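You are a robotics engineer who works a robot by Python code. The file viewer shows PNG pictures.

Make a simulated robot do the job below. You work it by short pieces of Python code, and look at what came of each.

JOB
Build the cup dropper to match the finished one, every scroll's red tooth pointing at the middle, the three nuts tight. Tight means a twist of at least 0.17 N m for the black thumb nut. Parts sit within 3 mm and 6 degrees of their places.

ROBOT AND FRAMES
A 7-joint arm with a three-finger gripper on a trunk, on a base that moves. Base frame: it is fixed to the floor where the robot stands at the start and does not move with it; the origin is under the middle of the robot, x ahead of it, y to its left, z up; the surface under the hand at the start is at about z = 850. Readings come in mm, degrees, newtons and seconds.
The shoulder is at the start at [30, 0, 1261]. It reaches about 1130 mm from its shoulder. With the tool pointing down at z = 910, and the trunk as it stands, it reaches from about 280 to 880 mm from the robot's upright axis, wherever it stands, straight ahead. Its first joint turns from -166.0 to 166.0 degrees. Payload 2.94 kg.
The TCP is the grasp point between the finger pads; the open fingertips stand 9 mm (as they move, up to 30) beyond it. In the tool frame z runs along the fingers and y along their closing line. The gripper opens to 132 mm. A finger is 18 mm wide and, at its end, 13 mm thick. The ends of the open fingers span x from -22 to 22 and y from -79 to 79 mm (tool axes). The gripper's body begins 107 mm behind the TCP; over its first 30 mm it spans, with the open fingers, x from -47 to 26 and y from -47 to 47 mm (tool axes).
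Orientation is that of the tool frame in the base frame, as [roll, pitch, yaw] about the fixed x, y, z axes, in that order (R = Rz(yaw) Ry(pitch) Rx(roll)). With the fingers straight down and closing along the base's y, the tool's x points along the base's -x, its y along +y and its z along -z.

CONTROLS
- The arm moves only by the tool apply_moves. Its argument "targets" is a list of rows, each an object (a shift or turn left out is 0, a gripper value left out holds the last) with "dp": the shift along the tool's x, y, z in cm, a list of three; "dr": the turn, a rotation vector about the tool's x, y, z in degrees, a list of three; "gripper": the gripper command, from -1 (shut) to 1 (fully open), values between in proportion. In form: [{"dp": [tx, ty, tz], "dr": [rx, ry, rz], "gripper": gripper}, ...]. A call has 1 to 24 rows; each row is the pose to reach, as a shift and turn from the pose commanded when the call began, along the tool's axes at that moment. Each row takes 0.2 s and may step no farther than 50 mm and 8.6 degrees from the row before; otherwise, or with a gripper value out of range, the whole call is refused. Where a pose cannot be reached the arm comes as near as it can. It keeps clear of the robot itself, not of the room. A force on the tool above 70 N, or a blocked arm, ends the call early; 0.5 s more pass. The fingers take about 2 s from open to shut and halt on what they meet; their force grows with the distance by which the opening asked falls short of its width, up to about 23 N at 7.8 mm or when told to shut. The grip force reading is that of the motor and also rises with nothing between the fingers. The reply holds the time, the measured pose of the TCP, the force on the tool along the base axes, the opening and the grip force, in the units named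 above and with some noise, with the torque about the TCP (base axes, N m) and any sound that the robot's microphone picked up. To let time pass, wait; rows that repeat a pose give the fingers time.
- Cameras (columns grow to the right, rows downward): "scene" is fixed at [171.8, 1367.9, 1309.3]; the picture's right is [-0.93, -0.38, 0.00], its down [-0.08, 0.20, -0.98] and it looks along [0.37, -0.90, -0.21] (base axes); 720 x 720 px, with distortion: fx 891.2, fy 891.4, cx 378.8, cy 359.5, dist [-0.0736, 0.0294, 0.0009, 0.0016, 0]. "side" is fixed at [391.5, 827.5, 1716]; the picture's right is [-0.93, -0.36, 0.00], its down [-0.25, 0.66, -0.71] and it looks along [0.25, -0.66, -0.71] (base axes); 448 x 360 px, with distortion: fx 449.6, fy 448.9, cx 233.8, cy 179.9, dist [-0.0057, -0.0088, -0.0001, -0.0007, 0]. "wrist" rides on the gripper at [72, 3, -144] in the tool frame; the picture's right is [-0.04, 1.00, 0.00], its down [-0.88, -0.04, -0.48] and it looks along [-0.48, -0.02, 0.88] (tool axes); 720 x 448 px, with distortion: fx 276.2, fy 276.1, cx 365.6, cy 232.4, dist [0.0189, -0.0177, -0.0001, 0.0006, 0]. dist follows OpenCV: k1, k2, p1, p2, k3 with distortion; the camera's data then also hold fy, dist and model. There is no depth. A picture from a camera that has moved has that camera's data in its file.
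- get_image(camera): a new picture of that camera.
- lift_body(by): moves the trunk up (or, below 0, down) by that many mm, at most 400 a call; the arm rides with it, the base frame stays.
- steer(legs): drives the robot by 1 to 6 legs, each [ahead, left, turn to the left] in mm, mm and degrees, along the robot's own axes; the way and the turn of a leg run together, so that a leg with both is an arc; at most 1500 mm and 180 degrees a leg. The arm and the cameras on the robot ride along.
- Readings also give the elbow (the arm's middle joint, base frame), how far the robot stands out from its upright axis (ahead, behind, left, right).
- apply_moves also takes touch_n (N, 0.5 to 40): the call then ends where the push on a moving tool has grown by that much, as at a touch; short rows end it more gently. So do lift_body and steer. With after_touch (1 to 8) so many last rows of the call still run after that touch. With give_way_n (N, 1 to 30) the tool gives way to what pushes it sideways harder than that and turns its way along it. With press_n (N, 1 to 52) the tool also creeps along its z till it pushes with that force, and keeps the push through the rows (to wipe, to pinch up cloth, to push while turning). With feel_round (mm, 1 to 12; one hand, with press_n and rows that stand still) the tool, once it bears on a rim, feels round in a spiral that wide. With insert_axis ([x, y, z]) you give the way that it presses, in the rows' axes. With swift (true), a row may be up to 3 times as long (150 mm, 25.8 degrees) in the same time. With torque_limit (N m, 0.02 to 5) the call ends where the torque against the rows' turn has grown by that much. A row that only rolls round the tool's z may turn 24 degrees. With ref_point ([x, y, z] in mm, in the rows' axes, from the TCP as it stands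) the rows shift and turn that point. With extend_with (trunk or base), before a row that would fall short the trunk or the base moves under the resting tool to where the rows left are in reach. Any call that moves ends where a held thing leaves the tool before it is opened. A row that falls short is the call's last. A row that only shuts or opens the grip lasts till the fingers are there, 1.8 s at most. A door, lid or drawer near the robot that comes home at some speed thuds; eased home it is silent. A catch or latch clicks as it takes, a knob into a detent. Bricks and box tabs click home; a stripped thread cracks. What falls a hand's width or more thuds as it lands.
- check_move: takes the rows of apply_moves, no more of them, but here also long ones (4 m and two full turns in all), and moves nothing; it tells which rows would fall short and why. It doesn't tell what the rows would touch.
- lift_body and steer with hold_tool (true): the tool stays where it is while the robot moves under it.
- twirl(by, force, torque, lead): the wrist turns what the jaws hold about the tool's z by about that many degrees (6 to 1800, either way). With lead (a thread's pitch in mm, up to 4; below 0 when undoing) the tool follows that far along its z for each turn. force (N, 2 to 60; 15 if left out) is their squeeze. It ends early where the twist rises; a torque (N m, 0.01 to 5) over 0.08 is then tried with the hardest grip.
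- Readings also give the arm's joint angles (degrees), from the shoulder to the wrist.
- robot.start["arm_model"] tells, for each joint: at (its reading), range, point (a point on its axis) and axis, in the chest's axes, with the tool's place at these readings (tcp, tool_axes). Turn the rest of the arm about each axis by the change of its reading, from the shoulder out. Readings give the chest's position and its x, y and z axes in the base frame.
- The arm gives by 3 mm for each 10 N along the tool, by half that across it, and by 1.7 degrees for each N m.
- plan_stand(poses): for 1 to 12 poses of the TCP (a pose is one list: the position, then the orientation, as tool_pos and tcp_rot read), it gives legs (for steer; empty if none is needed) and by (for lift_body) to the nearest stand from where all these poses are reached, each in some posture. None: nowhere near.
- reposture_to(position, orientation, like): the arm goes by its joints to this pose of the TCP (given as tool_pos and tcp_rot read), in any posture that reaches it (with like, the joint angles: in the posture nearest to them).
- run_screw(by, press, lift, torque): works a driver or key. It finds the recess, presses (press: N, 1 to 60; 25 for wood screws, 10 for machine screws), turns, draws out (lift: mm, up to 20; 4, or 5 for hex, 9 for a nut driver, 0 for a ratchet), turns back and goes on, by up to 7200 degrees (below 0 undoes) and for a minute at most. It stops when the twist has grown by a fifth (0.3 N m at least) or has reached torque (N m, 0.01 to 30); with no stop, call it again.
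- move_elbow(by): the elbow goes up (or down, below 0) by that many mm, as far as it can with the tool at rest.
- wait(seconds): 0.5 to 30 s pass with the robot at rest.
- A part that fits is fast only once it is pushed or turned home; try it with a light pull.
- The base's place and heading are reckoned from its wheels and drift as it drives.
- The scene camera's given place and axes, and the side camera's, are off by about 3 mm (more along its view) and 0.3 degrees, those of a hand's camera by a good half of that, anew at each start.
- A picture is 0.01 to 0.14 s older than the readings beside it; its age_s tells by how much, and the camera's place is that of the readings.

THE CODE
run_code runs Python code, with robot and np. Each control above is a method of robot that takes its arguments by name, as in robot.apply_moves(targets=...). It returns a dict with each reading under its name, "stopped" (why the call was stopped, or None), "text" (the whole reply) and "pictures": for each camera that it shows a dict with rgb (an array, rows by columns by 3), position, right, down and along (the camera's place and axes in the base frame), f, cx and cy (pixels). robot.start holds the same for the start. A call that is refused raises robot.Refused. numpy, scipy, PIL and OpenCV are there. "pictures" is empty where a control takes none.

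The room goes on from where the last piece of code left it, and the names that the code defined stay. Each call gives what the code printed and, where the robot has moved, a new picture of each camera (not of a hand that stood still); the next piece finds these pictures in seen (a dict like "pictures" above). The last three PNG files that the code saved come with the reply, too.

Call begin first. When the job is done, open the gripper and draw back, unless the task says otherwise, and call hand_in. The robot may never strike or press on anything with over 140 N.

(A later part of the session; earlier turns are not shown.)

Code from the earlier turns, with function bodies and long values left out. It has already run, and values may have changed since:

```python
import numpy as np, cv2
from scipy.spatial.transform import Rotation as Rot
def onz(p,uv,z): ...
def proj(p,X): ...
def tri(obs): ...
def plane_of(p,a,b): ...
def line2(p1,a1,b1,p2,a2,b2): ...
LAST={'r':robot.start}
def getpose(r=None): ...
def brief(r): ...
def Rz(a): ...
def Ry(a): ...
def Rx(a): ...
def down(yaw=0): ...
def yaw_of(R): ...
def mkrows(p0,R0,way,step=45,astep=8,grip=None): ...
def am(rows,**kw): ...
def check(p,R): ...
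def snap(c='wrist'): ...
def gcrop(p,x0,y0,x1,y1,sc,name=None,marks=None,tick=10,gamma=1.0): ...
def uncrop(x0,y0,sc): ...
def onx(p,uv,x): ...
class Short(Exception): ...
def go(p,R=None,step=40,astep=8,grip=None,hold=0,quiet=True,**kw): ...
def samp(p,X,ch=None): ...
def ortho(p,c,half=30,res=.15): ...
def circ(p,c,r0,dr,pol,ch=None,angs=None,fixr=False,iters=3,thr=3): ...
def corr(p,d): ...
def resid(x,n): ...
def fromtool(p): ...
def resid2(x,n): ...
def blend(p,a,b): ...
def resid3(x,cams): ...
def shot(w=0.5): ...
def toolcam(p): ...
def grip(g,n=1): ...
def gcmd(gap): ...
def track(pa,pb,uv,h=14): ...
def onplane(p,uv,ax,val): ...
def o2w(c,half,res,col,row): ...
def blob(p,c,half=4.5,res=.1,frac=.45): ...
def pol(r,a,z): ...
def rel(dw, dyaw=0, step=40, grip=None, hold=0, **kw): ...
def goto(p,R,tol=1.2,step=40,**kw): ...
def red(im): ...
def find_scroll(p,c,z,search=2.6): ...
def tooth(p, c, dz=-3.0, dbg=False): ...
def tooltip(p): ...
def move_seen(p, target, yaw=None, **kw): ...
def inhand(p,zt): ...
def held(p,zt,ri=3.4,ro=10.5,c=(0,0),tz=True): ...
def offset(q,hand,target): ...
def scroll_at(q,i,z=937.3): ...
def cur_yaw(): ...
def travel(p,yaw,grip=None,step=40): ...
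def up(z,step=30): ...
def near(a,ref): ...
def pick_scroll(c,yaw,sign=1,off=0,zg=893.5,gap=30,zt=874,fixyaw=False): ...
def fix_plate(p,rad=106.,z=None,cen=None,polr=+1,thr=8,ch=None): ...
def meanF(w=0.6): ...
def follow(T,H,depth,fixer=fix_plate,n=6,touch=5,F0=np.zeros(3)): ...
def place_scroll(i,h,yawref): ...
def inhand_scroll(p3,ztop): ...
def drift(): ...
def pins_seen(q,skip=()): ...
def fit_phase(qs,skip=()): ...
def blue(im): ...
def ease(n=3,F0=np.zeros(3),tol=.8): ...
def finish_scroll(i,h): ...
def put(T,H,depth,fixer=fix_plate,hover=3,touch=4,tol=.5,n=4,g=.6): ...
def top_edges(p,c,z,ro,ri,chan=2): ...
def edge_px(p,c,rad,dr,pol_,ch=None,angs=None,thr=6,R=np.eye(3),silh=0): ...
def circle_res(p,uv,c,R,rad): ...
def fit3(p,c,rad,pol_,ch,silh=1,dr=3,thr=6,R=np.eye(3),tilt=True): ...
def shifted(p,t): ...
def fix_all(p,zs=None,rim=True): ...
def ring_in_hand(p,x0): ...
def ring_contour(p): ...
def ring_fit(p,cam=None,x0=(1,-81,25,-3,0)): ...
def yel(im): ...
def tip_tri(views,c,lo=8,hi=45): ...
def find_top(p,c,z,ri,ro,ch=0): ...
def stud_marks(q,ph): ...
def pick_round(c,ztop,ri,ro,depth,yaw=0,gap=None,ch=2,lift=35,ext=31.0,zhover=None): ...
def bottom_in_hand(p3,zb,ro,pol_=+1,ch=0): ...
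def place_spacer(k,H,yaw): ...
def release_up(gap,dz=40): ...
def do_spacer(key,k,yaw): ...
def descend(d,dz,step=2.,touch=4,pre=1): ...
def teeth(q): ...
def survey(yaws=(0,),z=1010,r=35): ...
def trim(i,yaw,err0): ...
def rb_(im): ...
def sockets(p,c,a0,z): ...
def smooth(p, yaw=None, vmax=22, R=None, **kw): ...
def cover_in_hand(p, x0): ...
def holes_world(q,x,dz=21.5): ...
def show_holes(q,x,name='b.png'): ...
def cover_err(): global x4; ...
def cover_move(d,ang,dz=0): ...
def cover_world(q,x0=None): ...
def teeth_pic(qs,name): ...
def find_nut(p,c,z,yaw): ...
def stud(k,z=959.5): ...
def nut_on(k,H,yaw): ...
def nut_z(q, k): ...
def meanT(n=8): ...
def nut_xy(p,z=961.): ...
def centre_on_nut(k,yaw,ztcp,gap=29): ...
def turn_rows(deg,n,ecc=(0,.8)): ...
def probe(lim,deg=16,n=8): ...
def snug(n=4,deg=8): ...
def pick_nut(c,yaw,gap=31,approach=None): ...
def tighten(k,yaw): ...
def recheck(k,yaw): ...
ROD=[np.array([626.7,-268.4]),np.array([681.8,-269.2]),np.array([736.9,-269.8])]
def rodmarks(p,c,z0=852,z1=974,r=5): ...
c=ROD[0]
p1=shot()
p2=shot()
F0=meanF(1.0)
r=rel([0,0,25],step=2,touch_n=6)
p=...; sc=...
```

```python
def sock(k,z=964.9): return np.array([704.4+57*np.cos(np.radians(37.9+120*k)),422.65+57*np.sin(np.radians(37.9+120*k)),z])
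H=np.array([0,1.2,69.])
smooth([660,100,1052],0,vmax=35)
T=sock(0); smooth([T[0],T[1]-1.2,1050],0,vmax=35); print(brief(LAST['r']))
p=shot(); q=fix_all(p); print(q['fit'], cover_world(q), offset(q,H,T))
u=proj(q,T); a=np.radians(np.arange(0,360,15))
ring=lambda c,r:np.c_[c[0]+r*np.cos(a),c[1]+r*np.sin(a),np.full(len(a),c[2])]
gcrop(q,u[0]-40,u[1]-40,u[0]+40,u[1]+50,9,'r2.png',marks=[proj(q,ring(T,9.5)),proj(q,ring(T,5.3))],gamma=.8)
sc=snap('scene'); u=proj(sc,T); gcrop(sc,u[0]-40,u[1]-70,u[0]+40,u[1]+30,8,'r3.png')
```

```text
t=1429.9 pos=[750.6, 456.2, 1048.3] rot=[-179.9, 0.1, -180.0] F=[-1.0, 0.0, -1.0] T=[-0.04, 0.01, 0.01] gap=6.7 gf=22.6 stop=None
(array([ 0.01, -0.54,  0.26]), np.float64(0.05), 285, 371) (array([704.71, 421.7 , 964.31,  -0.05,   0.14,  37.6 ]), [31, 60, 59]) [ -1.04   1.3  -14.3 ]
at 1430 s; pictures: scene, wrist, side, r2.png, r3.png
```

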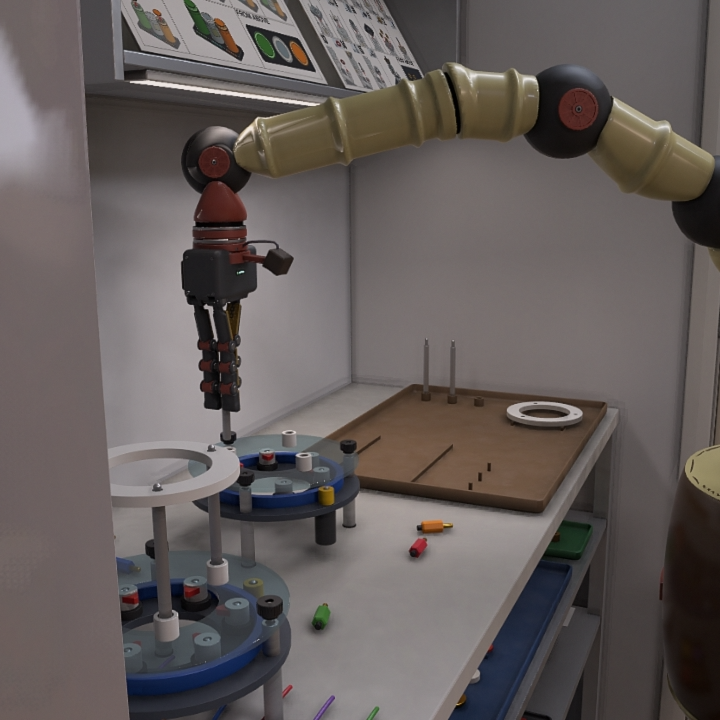

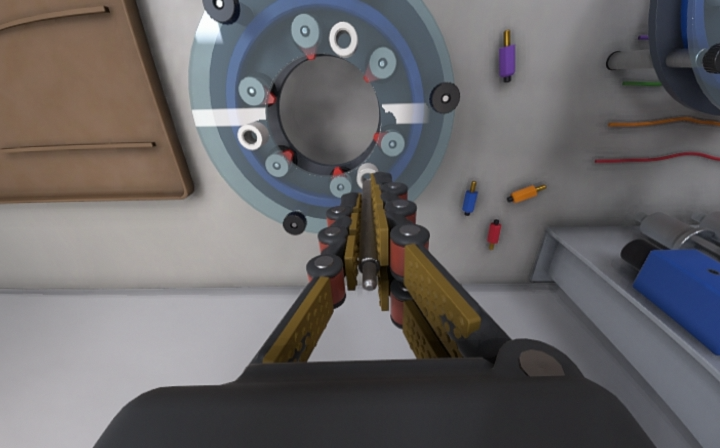

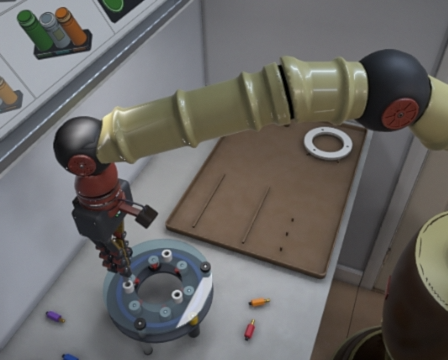

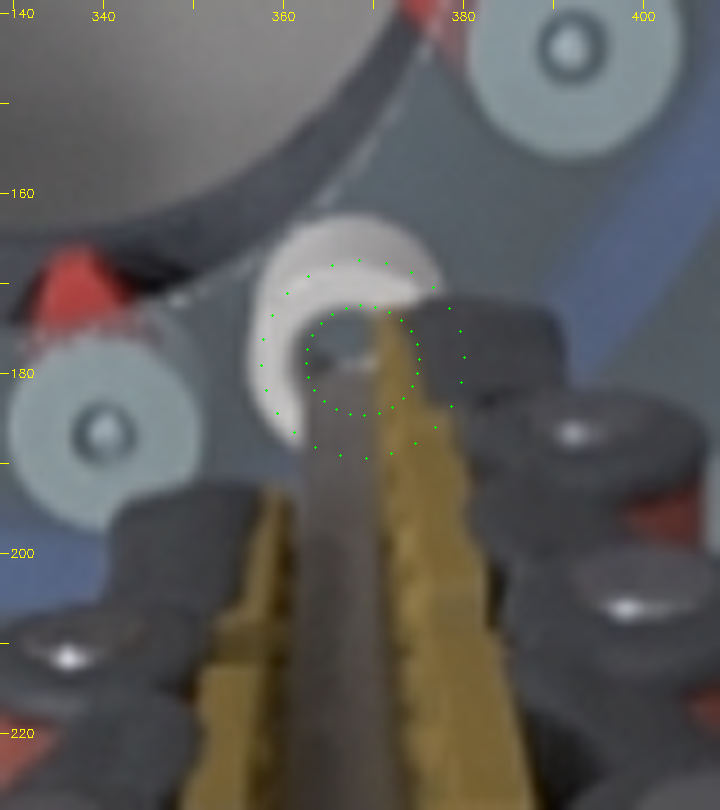

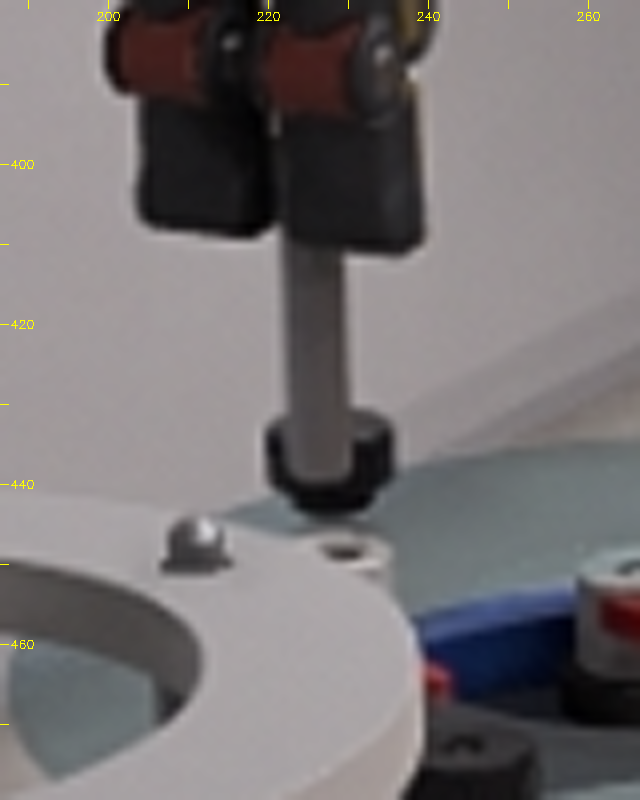

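```python
def avgpic(cam,n=4):
    ps=[snap(cam) for i in range(n)]; p=dict(ps[-1]); p['rgb']=np.mean([a['rgb'].astype(float) for a in ps],0).round().astype(np.uint8); return p
def fix_sock(k):
    def f(p):
        q=fix_all(p); x,n=cover_world(q)
        R=Rot.from_rotvec(np.radians([x[3],x[4],0])).as_matrix()@Rz(x[5]); Tk=x[:3]+R@(57*np.array([np.cos(np.radians(120*k)),np.sin(np.radians(120*k)),0]))
        q2=shifted(q,sock(k)-Tk); q2['fit']=(q2['position']-p['position'],x.round(2),n); return q2
    return f
rel([-1.5,0,-7],step=2,touch_n=4); print(brief(LAST['r']))
p=shot(); q=fix_sock(0)(p); print(q['fit'], offset(q,H,T))
u=proj(q,T)
gcrop(q,u[0]-30,u[1]-30,u[0]+30,u[1]+40,11,'r2.png',marks=[proj(q,ring(T,9.5)),proj(q,ring(T,5.3))],gamma=.8)
sc=avgpic('scene'); u=proj(sc,T); print(u); gcrop(sc,u[0]-25,u[1]-45,u[0]+25,u[1]+15,14,'r3.png',marks=[proj(sc,ring(T,9.5))],tick=5)
```

```text
t=1431.6 pos=[747.1, 455.6, 1040.9] rot=[-179.9, 0.1, -180.0] F=[0.2, -0.5, -0.6] T=[0.0, 0.02, 0.02] gap=6.7 gf=23.6 stop=None
(array([0.61, 0.53, 0.87]), array([704.72, 421.72, 964.  ,  -0.44,  -0.13,  37.65]), [29, 60, 60]) [ 1.37 -0.06 -8.34]
[226.98 449.57]
at 1432 s; pictures: scene, wrist, side, r2.png, r3.png
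```

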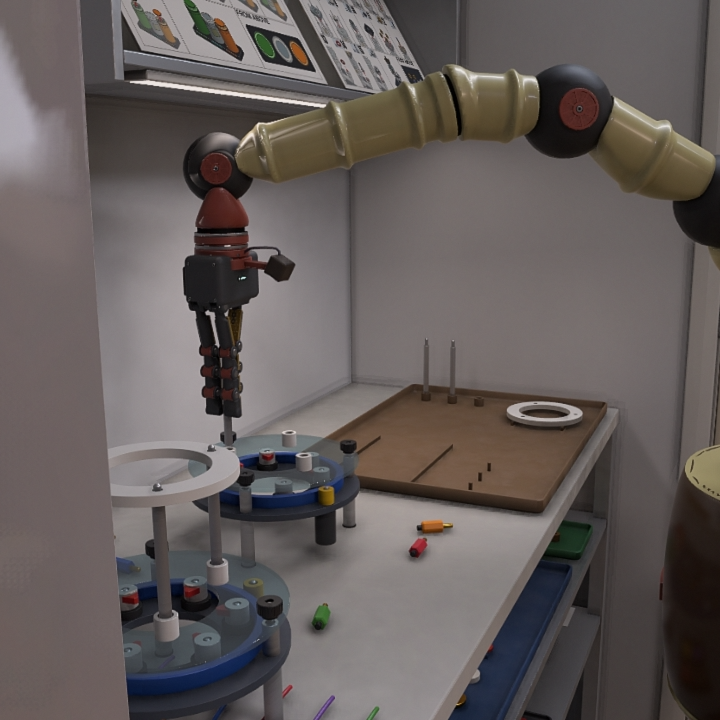

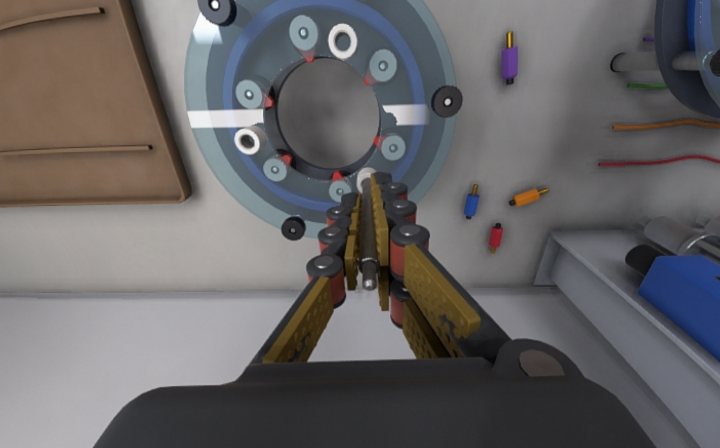

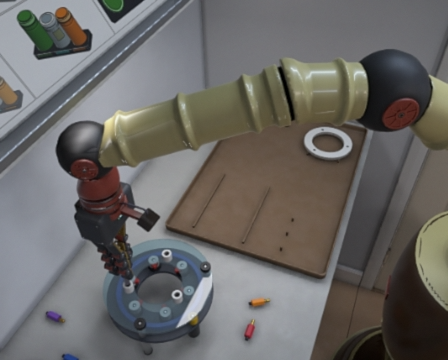

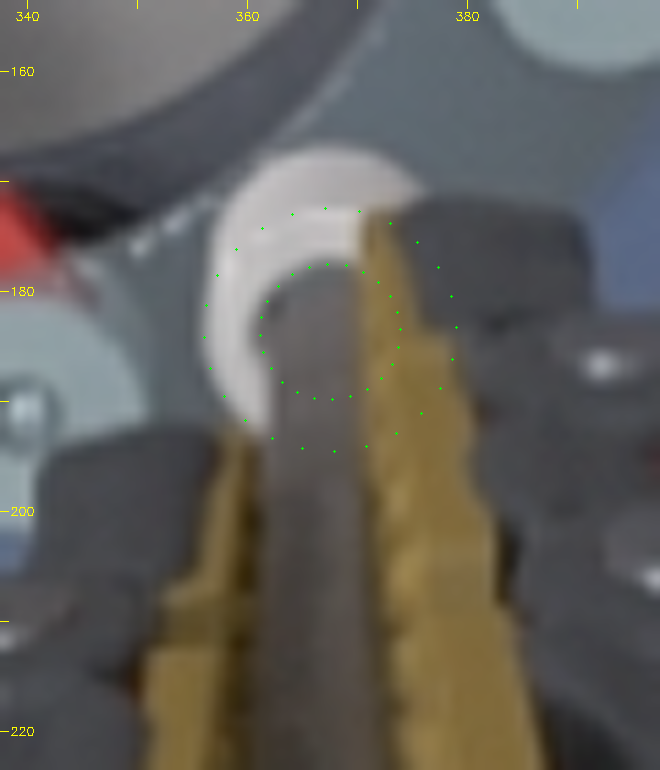

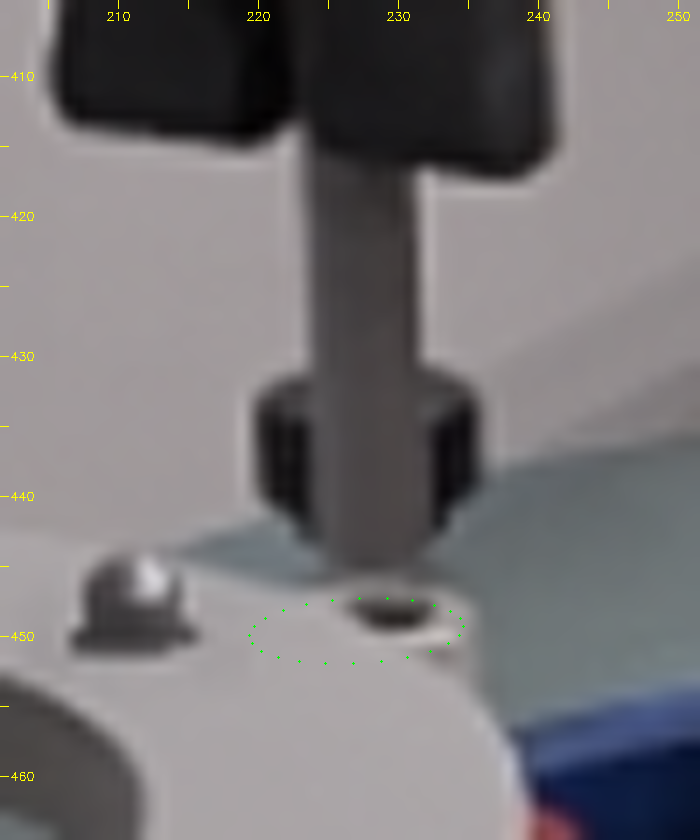

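```python
H=np.array([-.6,1.3,71.5])
F0=meanF(1.5); print(F0)
p=shot(); q=fix_sock(0)(p); d=offset(q,H,T); print(d)
r=descend(d*.6,-d[2]+6,step=1.0,touch=4); print(brief(r))
p=shot(); q=fix_sock(0)(p); d=offset(q,H,T); print(d, q['fit'], meanF(1.0)-F0)
u=proj(q,T)
gcrop(q,u[0]-30,u[1]-30,u[0]+30,u[1]+40,11,'r2.png',gamma=.8)
sc=avgpic('scene'); u=proj(sc,T); gcrop(sc,u[0]-25,u[1]-45,u[0]+25,u[1]+15,14,'r3.png',tick=5)
```

```text
[-0.4 -0.5  0.2]
[ 0.75 -0.09 -5.68]
t=1437.4 pos=[750.2, 453.8, 1029.5] rot=[-179.8, 0.1, -180.0] F=[-0.5, 0.7, -1.3] T=[-0.02, 0.0, 0.0] gap=6.7 gf=23.0 stop=None
[-0.76  0.55  5.83] (array([-0.55,  1.62,  1.02]), array([704.72, 421.74, 964.03,  -0.49,   0.06,  37.68]), [32, 60, 60]) [ 1.5  0.  -0.7]
at 1439 s; pictures: scene, wrist, side, r2.png, r3.png
```

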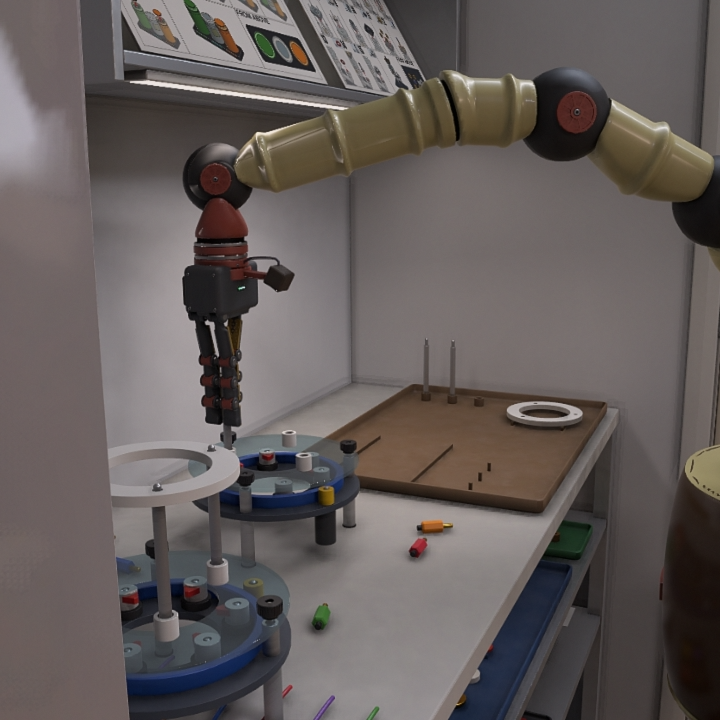

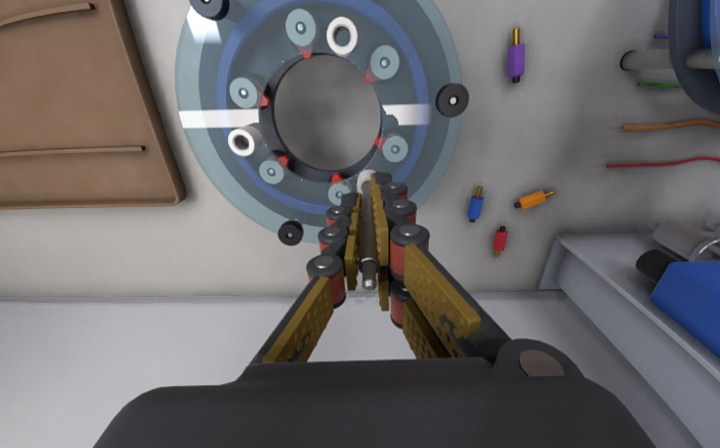

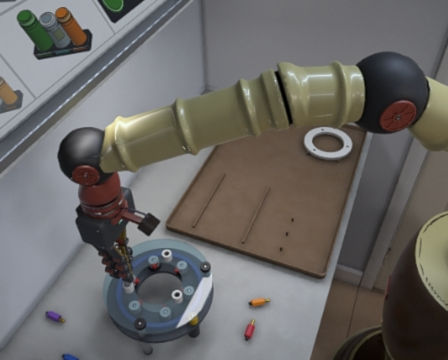

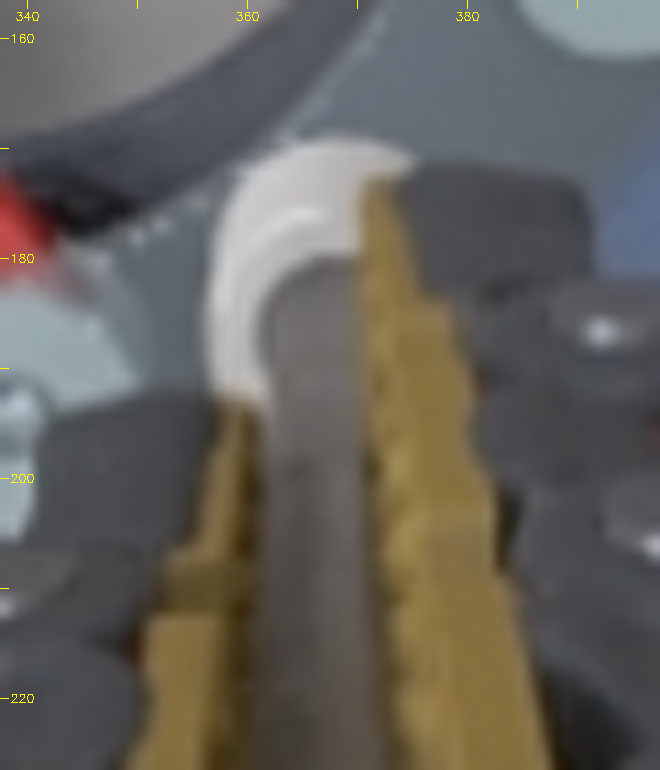

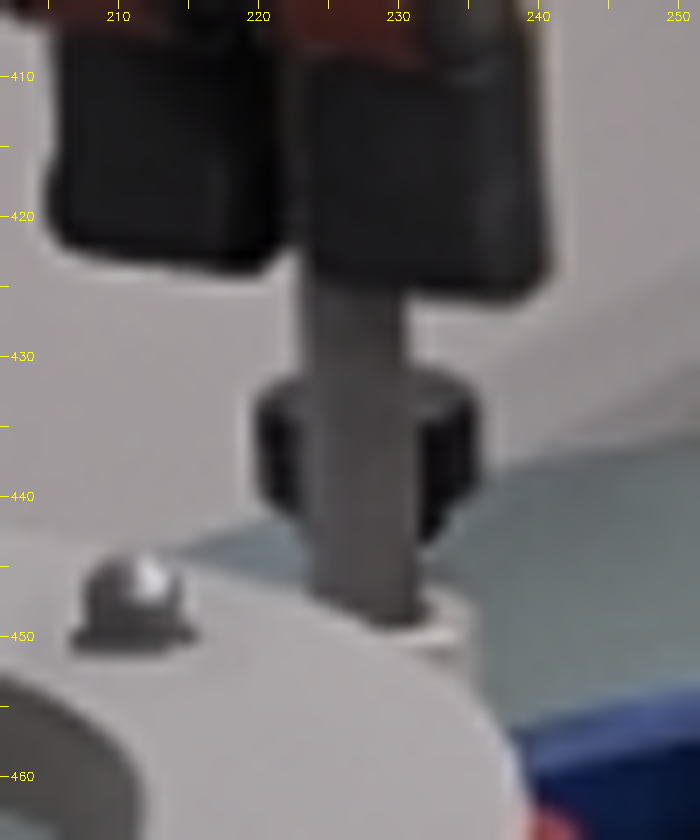

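```python
r=descend([-.2,.2],14,step=.8,touch=4,pre=0); print(brief(r))
p=shot(); q=fix_sock(0)(p); d=offset(q,H,T); print(d, q['fit'], meanF(1.0)-F0, brief(LAST['r']))
t=toolcam(p)
mk=[proj(t,[0,1,-53]),proj(t,[0,1,69]),proj(t,[5,1,69])]
gcrop(p,320,160,420,340,6,'r2.png',marks=mk,gamma=.7)
```

```text
t=1443.0 pos=[749.4, 456.2, 1018.2] rot=[-179.7, 0.1, 180.0] F=[2.2, -0.2, 2.1] T=[-0.12, -0.03, -0.02] gap=6.7 gf=22.8 stop=None
[-0.8   0.37 17.01] (array([-0.21,  0.71,  1.18]), array([704.7 , 421.76, 963.76,  -0.79,  -0.07,  37.75]), [33, 60, 60]) [ 2.  -0.4  3. ] t=1444.5 pos=[749.4, 456.2, 1018.2] rot=[-179.7, 0.1, 180.0] F=[1.6, -0.9, 3.2] T=[-0.1, 0.01, 0.03] gap=6.7 gf=23.0 stop=None
at 1444 s; pictures: scene, wrist, side, r2.png
```

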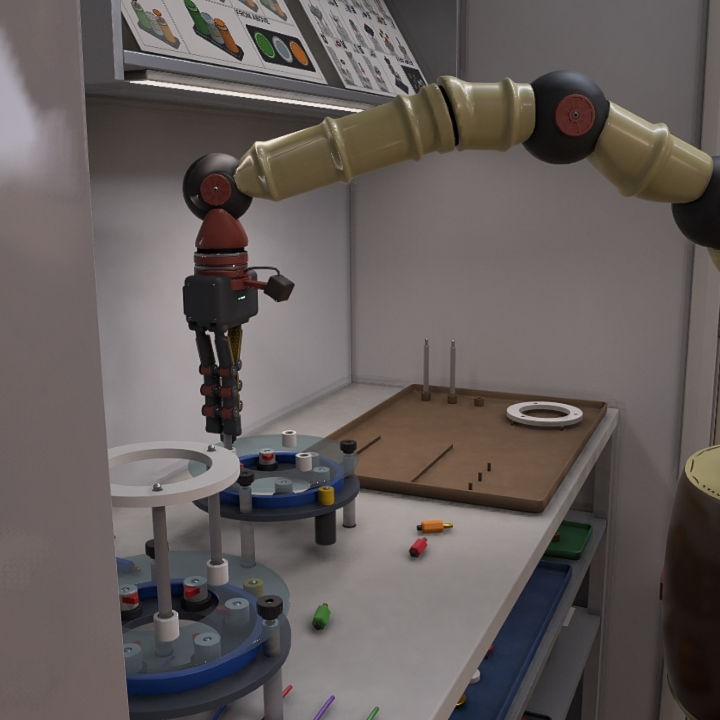

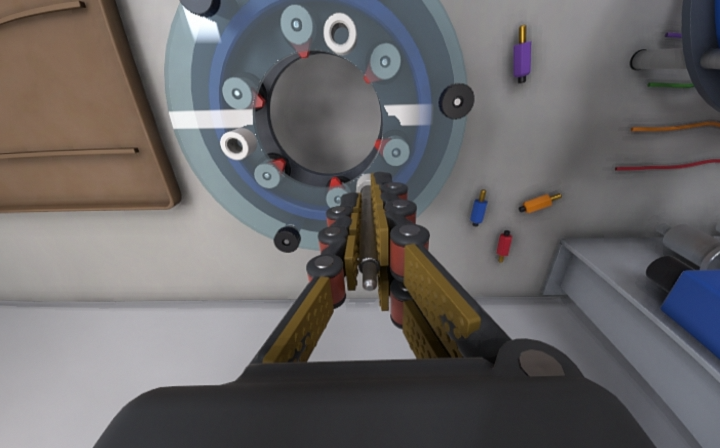

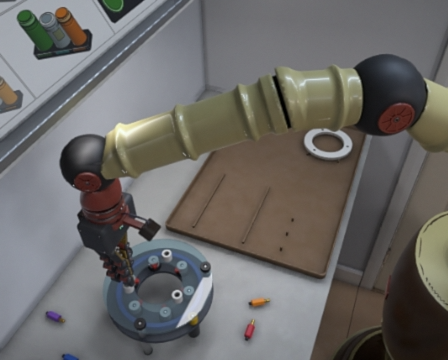

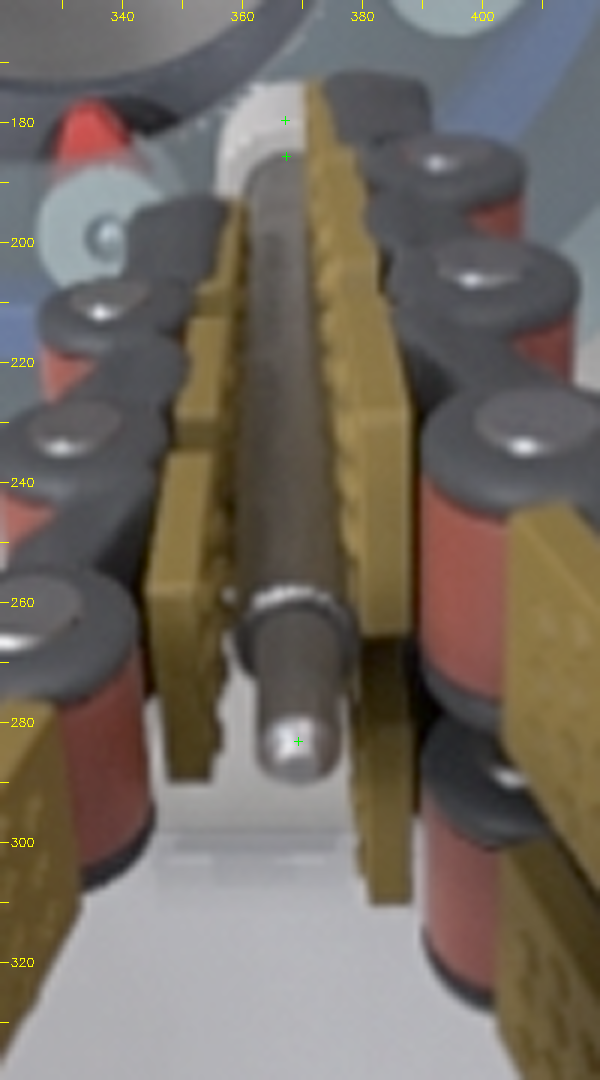

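```python
r=descend([.4,-.1],2,step=.4,touch=4,pre=0); print(brief(r))
p=shot(); q=fix_sock(0)(p); d=offset(q,H,T); print(d, meanF(1.0)-F0, brief(LAST['r']))
```

```text
t=1446.4 pos=[749.5, 456.1, 1018.2] rot=[-179.8, 0.0, 180.0] F=[0.7, 1.5, 0.2] T=[-0.06, 0.02, -0.03] gap=6.7 gf=22.8 stop=stopped in row 7: the force on the tool changed by as much as was asked; the commanded pose now lies on the row's line, as far along as the tool got
[-0.77  0.16 16.73] [-2.9  2.9  1. ] t=1447.9 pos=[749.6, 456.1, 1018.2] rot=[-179.8, 0.0, -179.9] F=[-3.3, 2.4, 1.2] T=[-0.06, 0.05, -0.01] gap=6.7 gf=22.8 stop=None
at 1448 s; pictures: scene, wrist, side
```

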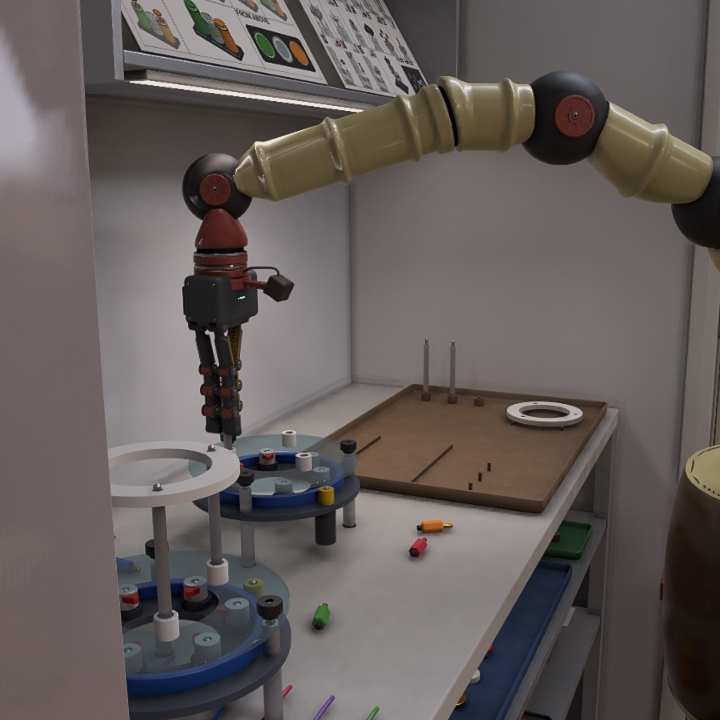

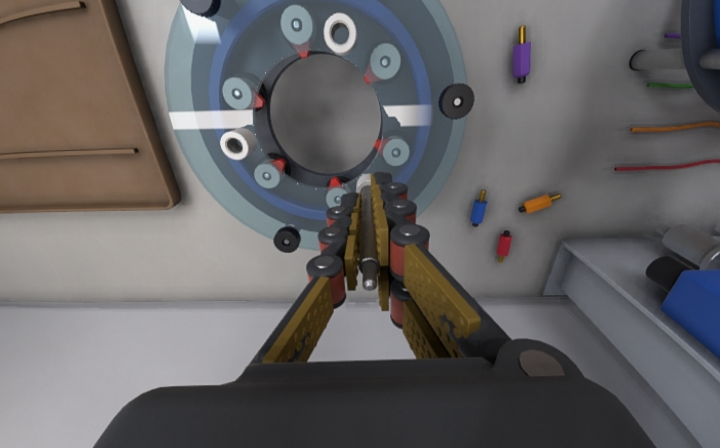

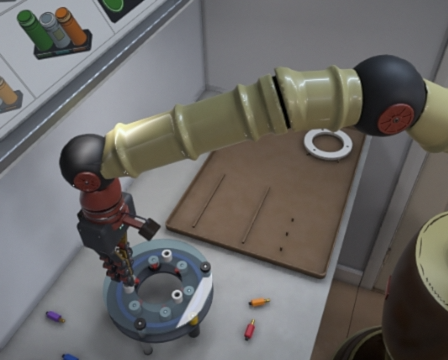

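```python
rel([-.4,.4,0],hold=1); print(meanF(1.0)-F0)
grip(gcmd(14),2); grip(gcmd(34),3)
p0=getpose()[0]
r=go([p0[0],p0[1],1045],down(0),step=8,touch_n=4); print(brief(r))
r=go([p0[0]-45,p0[1],1045],down(0),step=6,touch_n=4); print(brief(r))
p=shot(); q=fix_all(p); print(q['fit'],cover_world(q))
u=proj(q,sock(0,1020)); gcrop(q,u[0]-50,u[1]-70,u[0]+50,u[1]+80,6,'r2.png',marks=rodmarks(q,sock(0)+[.3,-.9,0],953,1074),gamma=.8)
sc=avgpic('scene'); u=proj(sc,T); gcrop(sc,u[0]-45,u[1]-115,u[0]+45,u[1]+15,7,'r3.png',marks=[proj(sc,sock(0,1074.5))+[1,-1.3]])
```

```text
[-2.8  1.4  0.5]
t=1453.4 pos=[750.2, 456.1, 1046.3] rot=[179.8, 0.1, -179.9] F=[-0.6, 0.5, 0.2] T=[-0.01, 0.0, 0.0] gap=33.8 gf=0.1 stop=None
t=1455.7 pos=[703.5, 456.3, 1043.3] rot=[179.7, 0.1, -179.9] F=[0.4, 0.1, 0.1] T=[-0.02, -0.02, -0.01] gap=33.8 gf=0.0 stop=None
(array([ 0.64,  0.79, -0.63]), np.float64(0.28), 267, 375) (array([705.23, 421.62, 963.69,  -0.21,  -0.6 ,  37.88]), [46, 60, 60])
at 1456 s; pictures: scene, wrist, side, r2.png, r3.png
```

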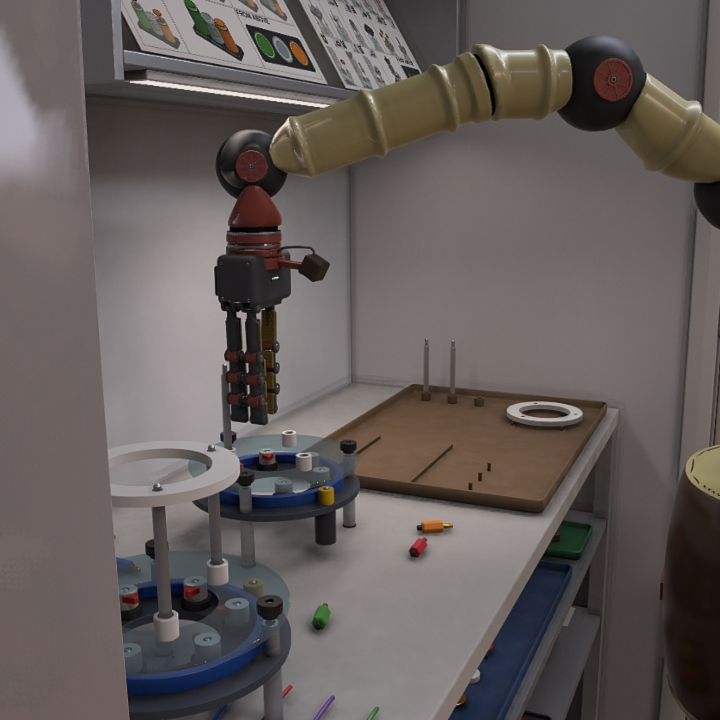

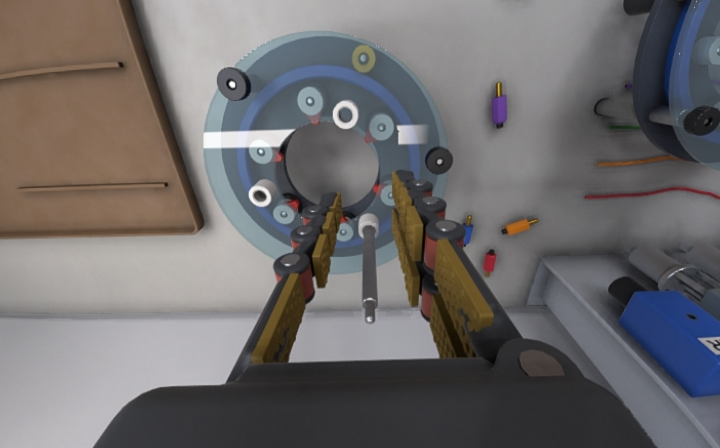

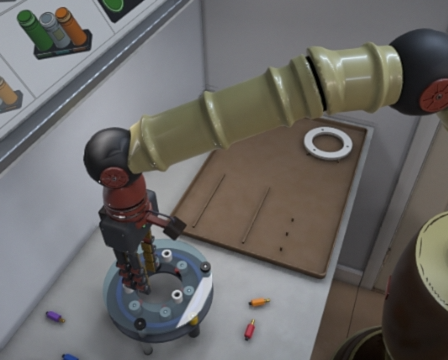

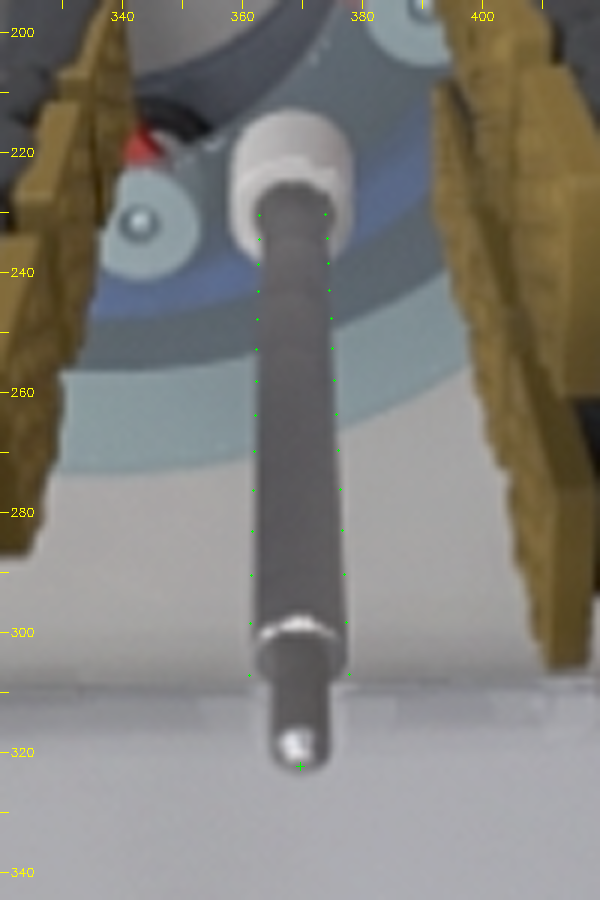

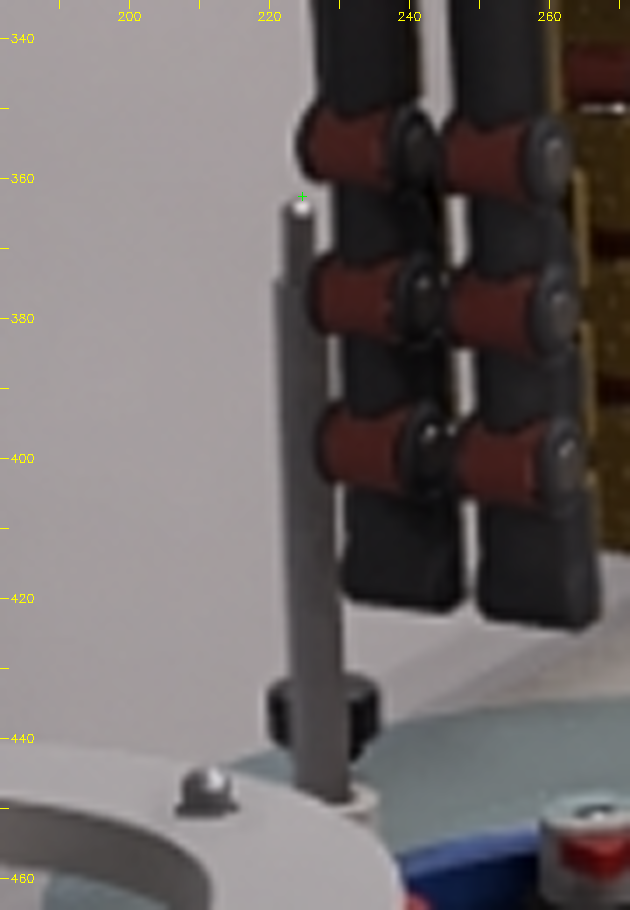

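```python
def to_rod(c):
    travel([c[0],c[1]-1,1040],0,grip=gcmd(30))
    goto([c[0],c[1]-1,1020],down(0))
    r=go([c[0],c[1]-1,921],down(0),step=8,touch_n=4); print(brief(r))
    p=shot(); t=toolcam(p); print(tooltip(p))
    mk=[proj(t,np.array([[0,1+s*5,z] for z in np.linspace(-41,56,20)])) for s in (-1,1)]+[np.array([369.3,284.5])]
    gcrop(p,320,160,420,340,6,'r2.png',marks=mk,gamma=.7)
    return p
smooth([680,300,1045],0,vmax=35)
p=to_rod(ROD[1]+[.5,.3])
```

```text
t=1469.6 pos=[683.6, -268.8, 921.1] rot=[180.0, 0.2, 179.8] F=[0.0, -0.6, 0.3] T=[0.0, -0.01, 0.01] gap=29.9 gf=0.0 stop=None
[ 682.87 -268.9   921.08]
at 1470 s; pictures: scene, wrist, side, r2.png
```

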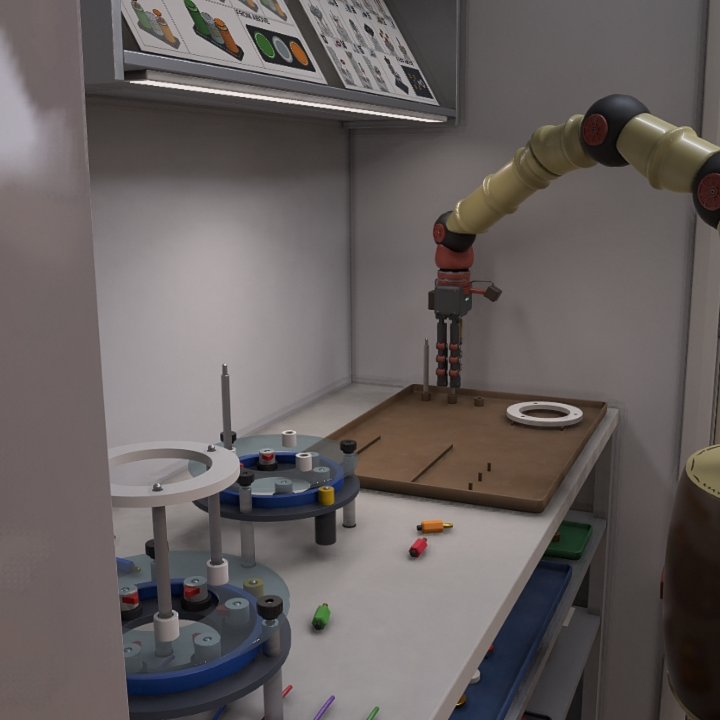

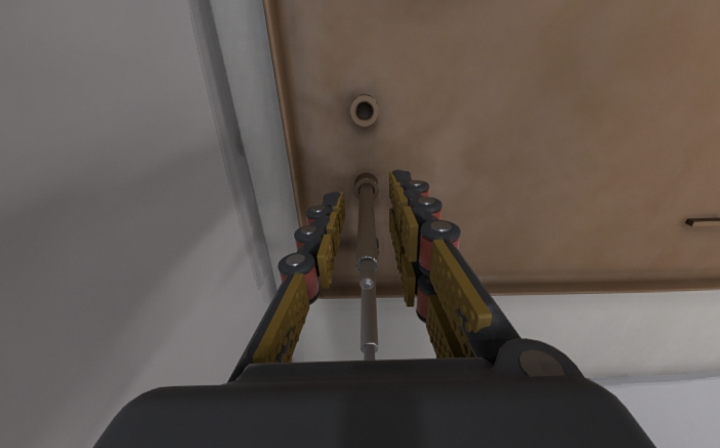

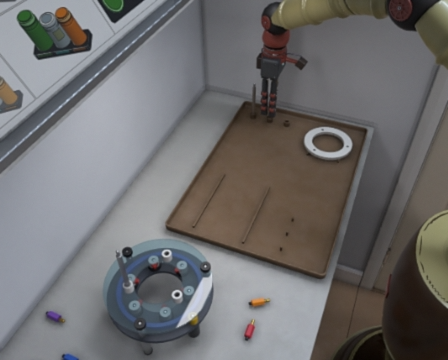

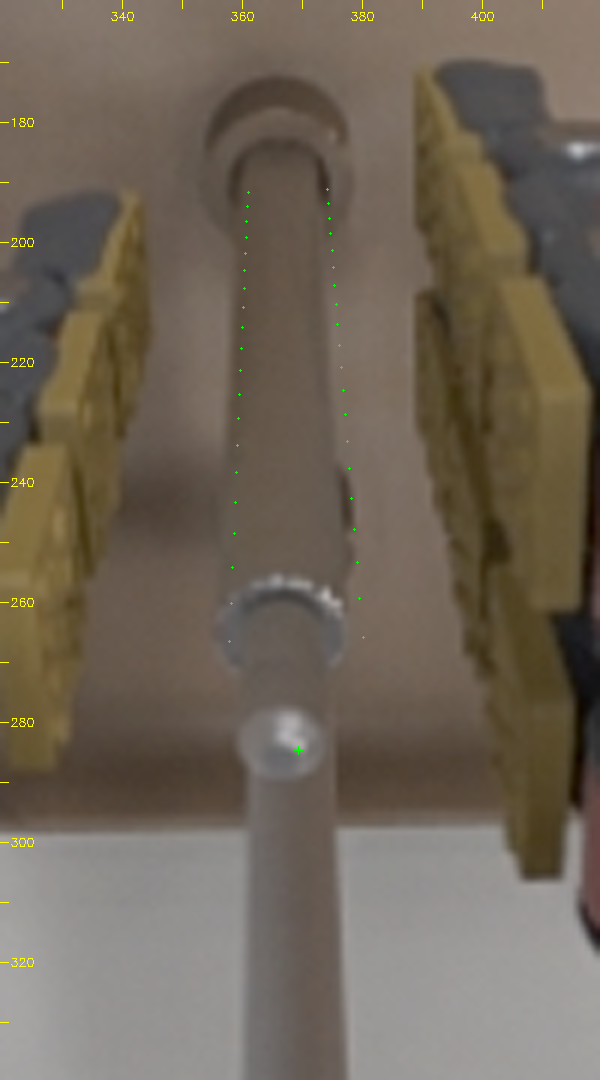

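```python
def take_rod(d):
    global F0
    rel([d[0],d[1],0],hold=1)
    F0=meanF(1.0)
    grip(gcmd(14),2); grip(-1,5); print(brief(LAST['r'])); F=meanF(1.0)-F0; print('F',F)
    if np.hypot(F[0],F[1])>1.2:
        cc=np.clip(F[:2]*.2,-.7,.7); rel([cc[0],cc[1],0],hold=1); print(meanF(1.0)-F0)
    r=rel([0,0,25],step=2,touch_n=6); print(brief(r)); assert not r['stopped']
    p0=getpose()[0]; smooth([p0[0],p0[1],1052],0); print(brief(LAST['r']))
    p=shot(); t=toolcam(p)
    mk=[proj(t,np.array([[0,1+s*5,z] for z in np.linspace(-41,69,20)])) for s in (-1,1)]+[proj(t,[0,1,-53]),proj(t,[0,1,69]),proj(t,[5,1,69])]
    gcrop(p,320,160,420,340,6,'r2.png',marks=mk,gamma=.7)
take_rod([-.5,-1.2])
```

```text
t=1474.7 pos=[682.5, -269.8, 921.4] rot=[-179.6, 0.3, 179.8] F=[-0.1, -1.1, 0.5] T=[0.0, 0.04, 0.02] gap=7.2 gf=22.9 stop=None
F [ 1.  -0.4  1.4]
t=1478.7 pos=[683.0, -270.5, 946.3] rot=[-179.6, 0.3, 179.8] F=[-0.3, -0.2, -0.6] T=[0.02, -0.02, -0.02] gap=7.2 gf=22.8 stop=None
t=1480.8 pos=[683.2, -271.6, 1051.8] rot=[179.8, 0.2, -179.7] F=[0.3, 0.3, -0.6] T=[-0.01, 0.03, -0.03] gap=7.2 gf=22.6 stop=None
at 1481 s; pictures: scene, wrist, side, r2.png
```

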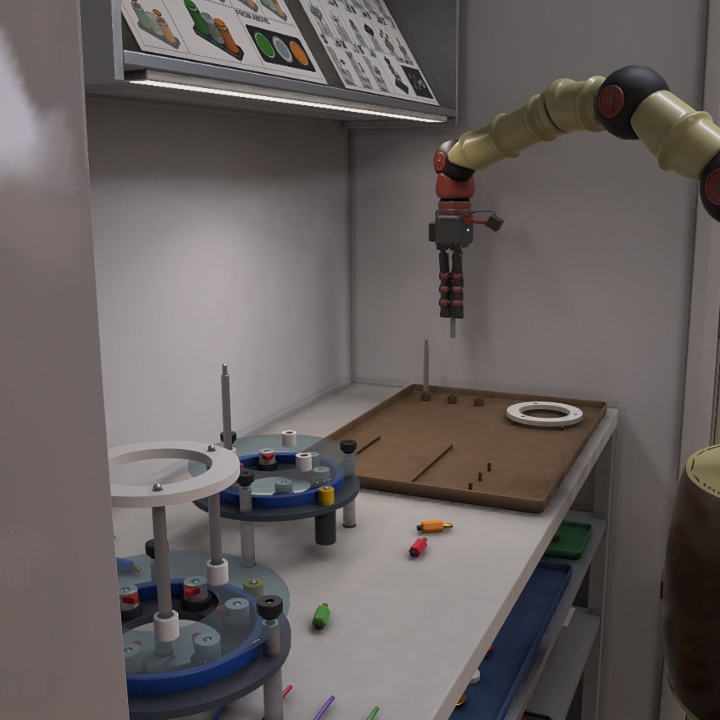

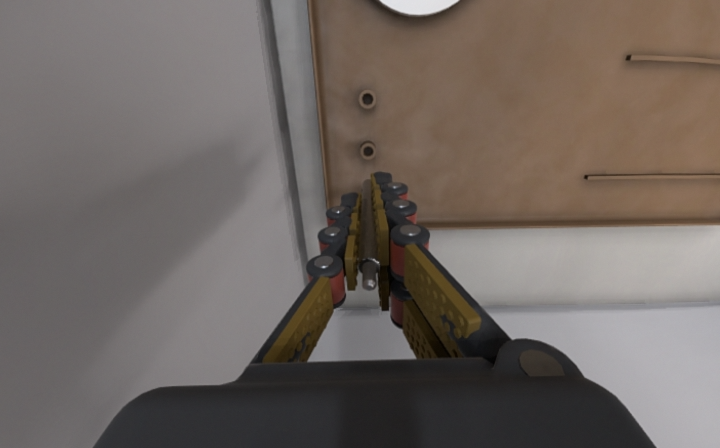

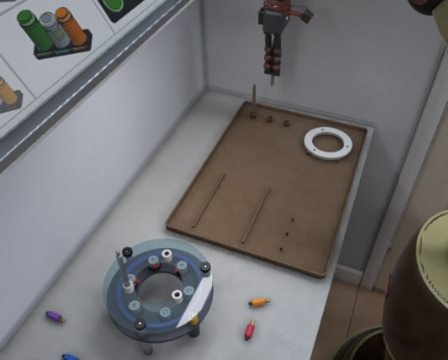

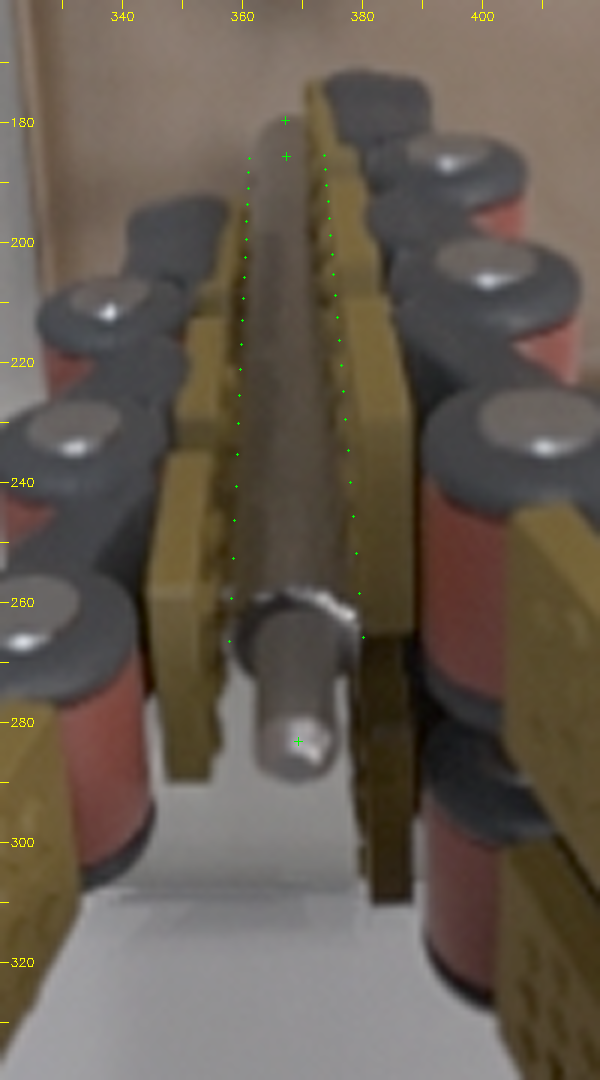

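```python
H=np.array([0,1.5,71.])
def hover_rod(k):
    global T,F0
    T=sock(k)
    smooth([T[0],T[1]-1.5,1048],0,vmax=35); print(brief(LAST['r']))
    for it in range(4):
        p=shot(); q=fix_sock(k)(p); d=offset(q,H,T); print(d,q['fit'])
        assert np.abs(d[:2]).max()<6
        if np.hypot(d[0],d[1])<.6+.15*it and abs(d[2]+4)<2: break
        r=rel([d[0]*.7,d[1]*.7,d[2]+4.5],step=2,touch_n=4); assert not r['stopped']
    u=proj(q,T)
    gcrop(q,u[0]-30,u[1]-30,u[0]+30,u[1]+40,11,'r2.png',marks=[proj(q,ring(T,9.5)),proj(q,ring(T,5.3))],gamma=.8)
    sc=avgpic('scene'); u=proj(sc,T); gcrop(sc,u[0]-25,u[1]-40,u[0]+25,u[1]+20,14,'r3.png',tick=5)
    F0=meanF(1.5); return d
smooth([655,100,1052],0,vmax=35)
d=hover_rod(1)
```

```text
t=1489.0 pos=[652.3, 445.2, 1047.9] rot=[-179.9, -0.2, 179.8] F=[-0.1, 0.0, -1.1] T=[0.03, -0.01, 0.0] gap=7.2 gf=23.2 stop=None
[-0.22 -0.47 -9.95] (array([ 0.14, -0.79, -1.4 ]), array([704.59, 421.7 , 965.96,   1.74,  -1.12,  37.84]), [15, 33, 60])
[ 0.61 -1.01 -7.1 ] (array([0.12, 1.55, 1.32]), array([705.59, 421.51, 963.47,  -0.29,   0.08,  37.81]), [16, 34, 60])
[ 0.72  0.07 -9.76] (array([-1.48,  1.16,  6.48]), array([706.52, 420.96, 959.48,  -2.73,  -0.44,  37.59]), [14, 32, 60])
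[ 1.88  0.22 -6.56] (array([-2.52,  1.43,  7.87]), array([707.19, 420.43, 958.83,  -2.18,  -1.56,  37.45]), [11, 31, 60])
at 1496 s; pictures: scene, wrist, side, r2.png, r3.png
```

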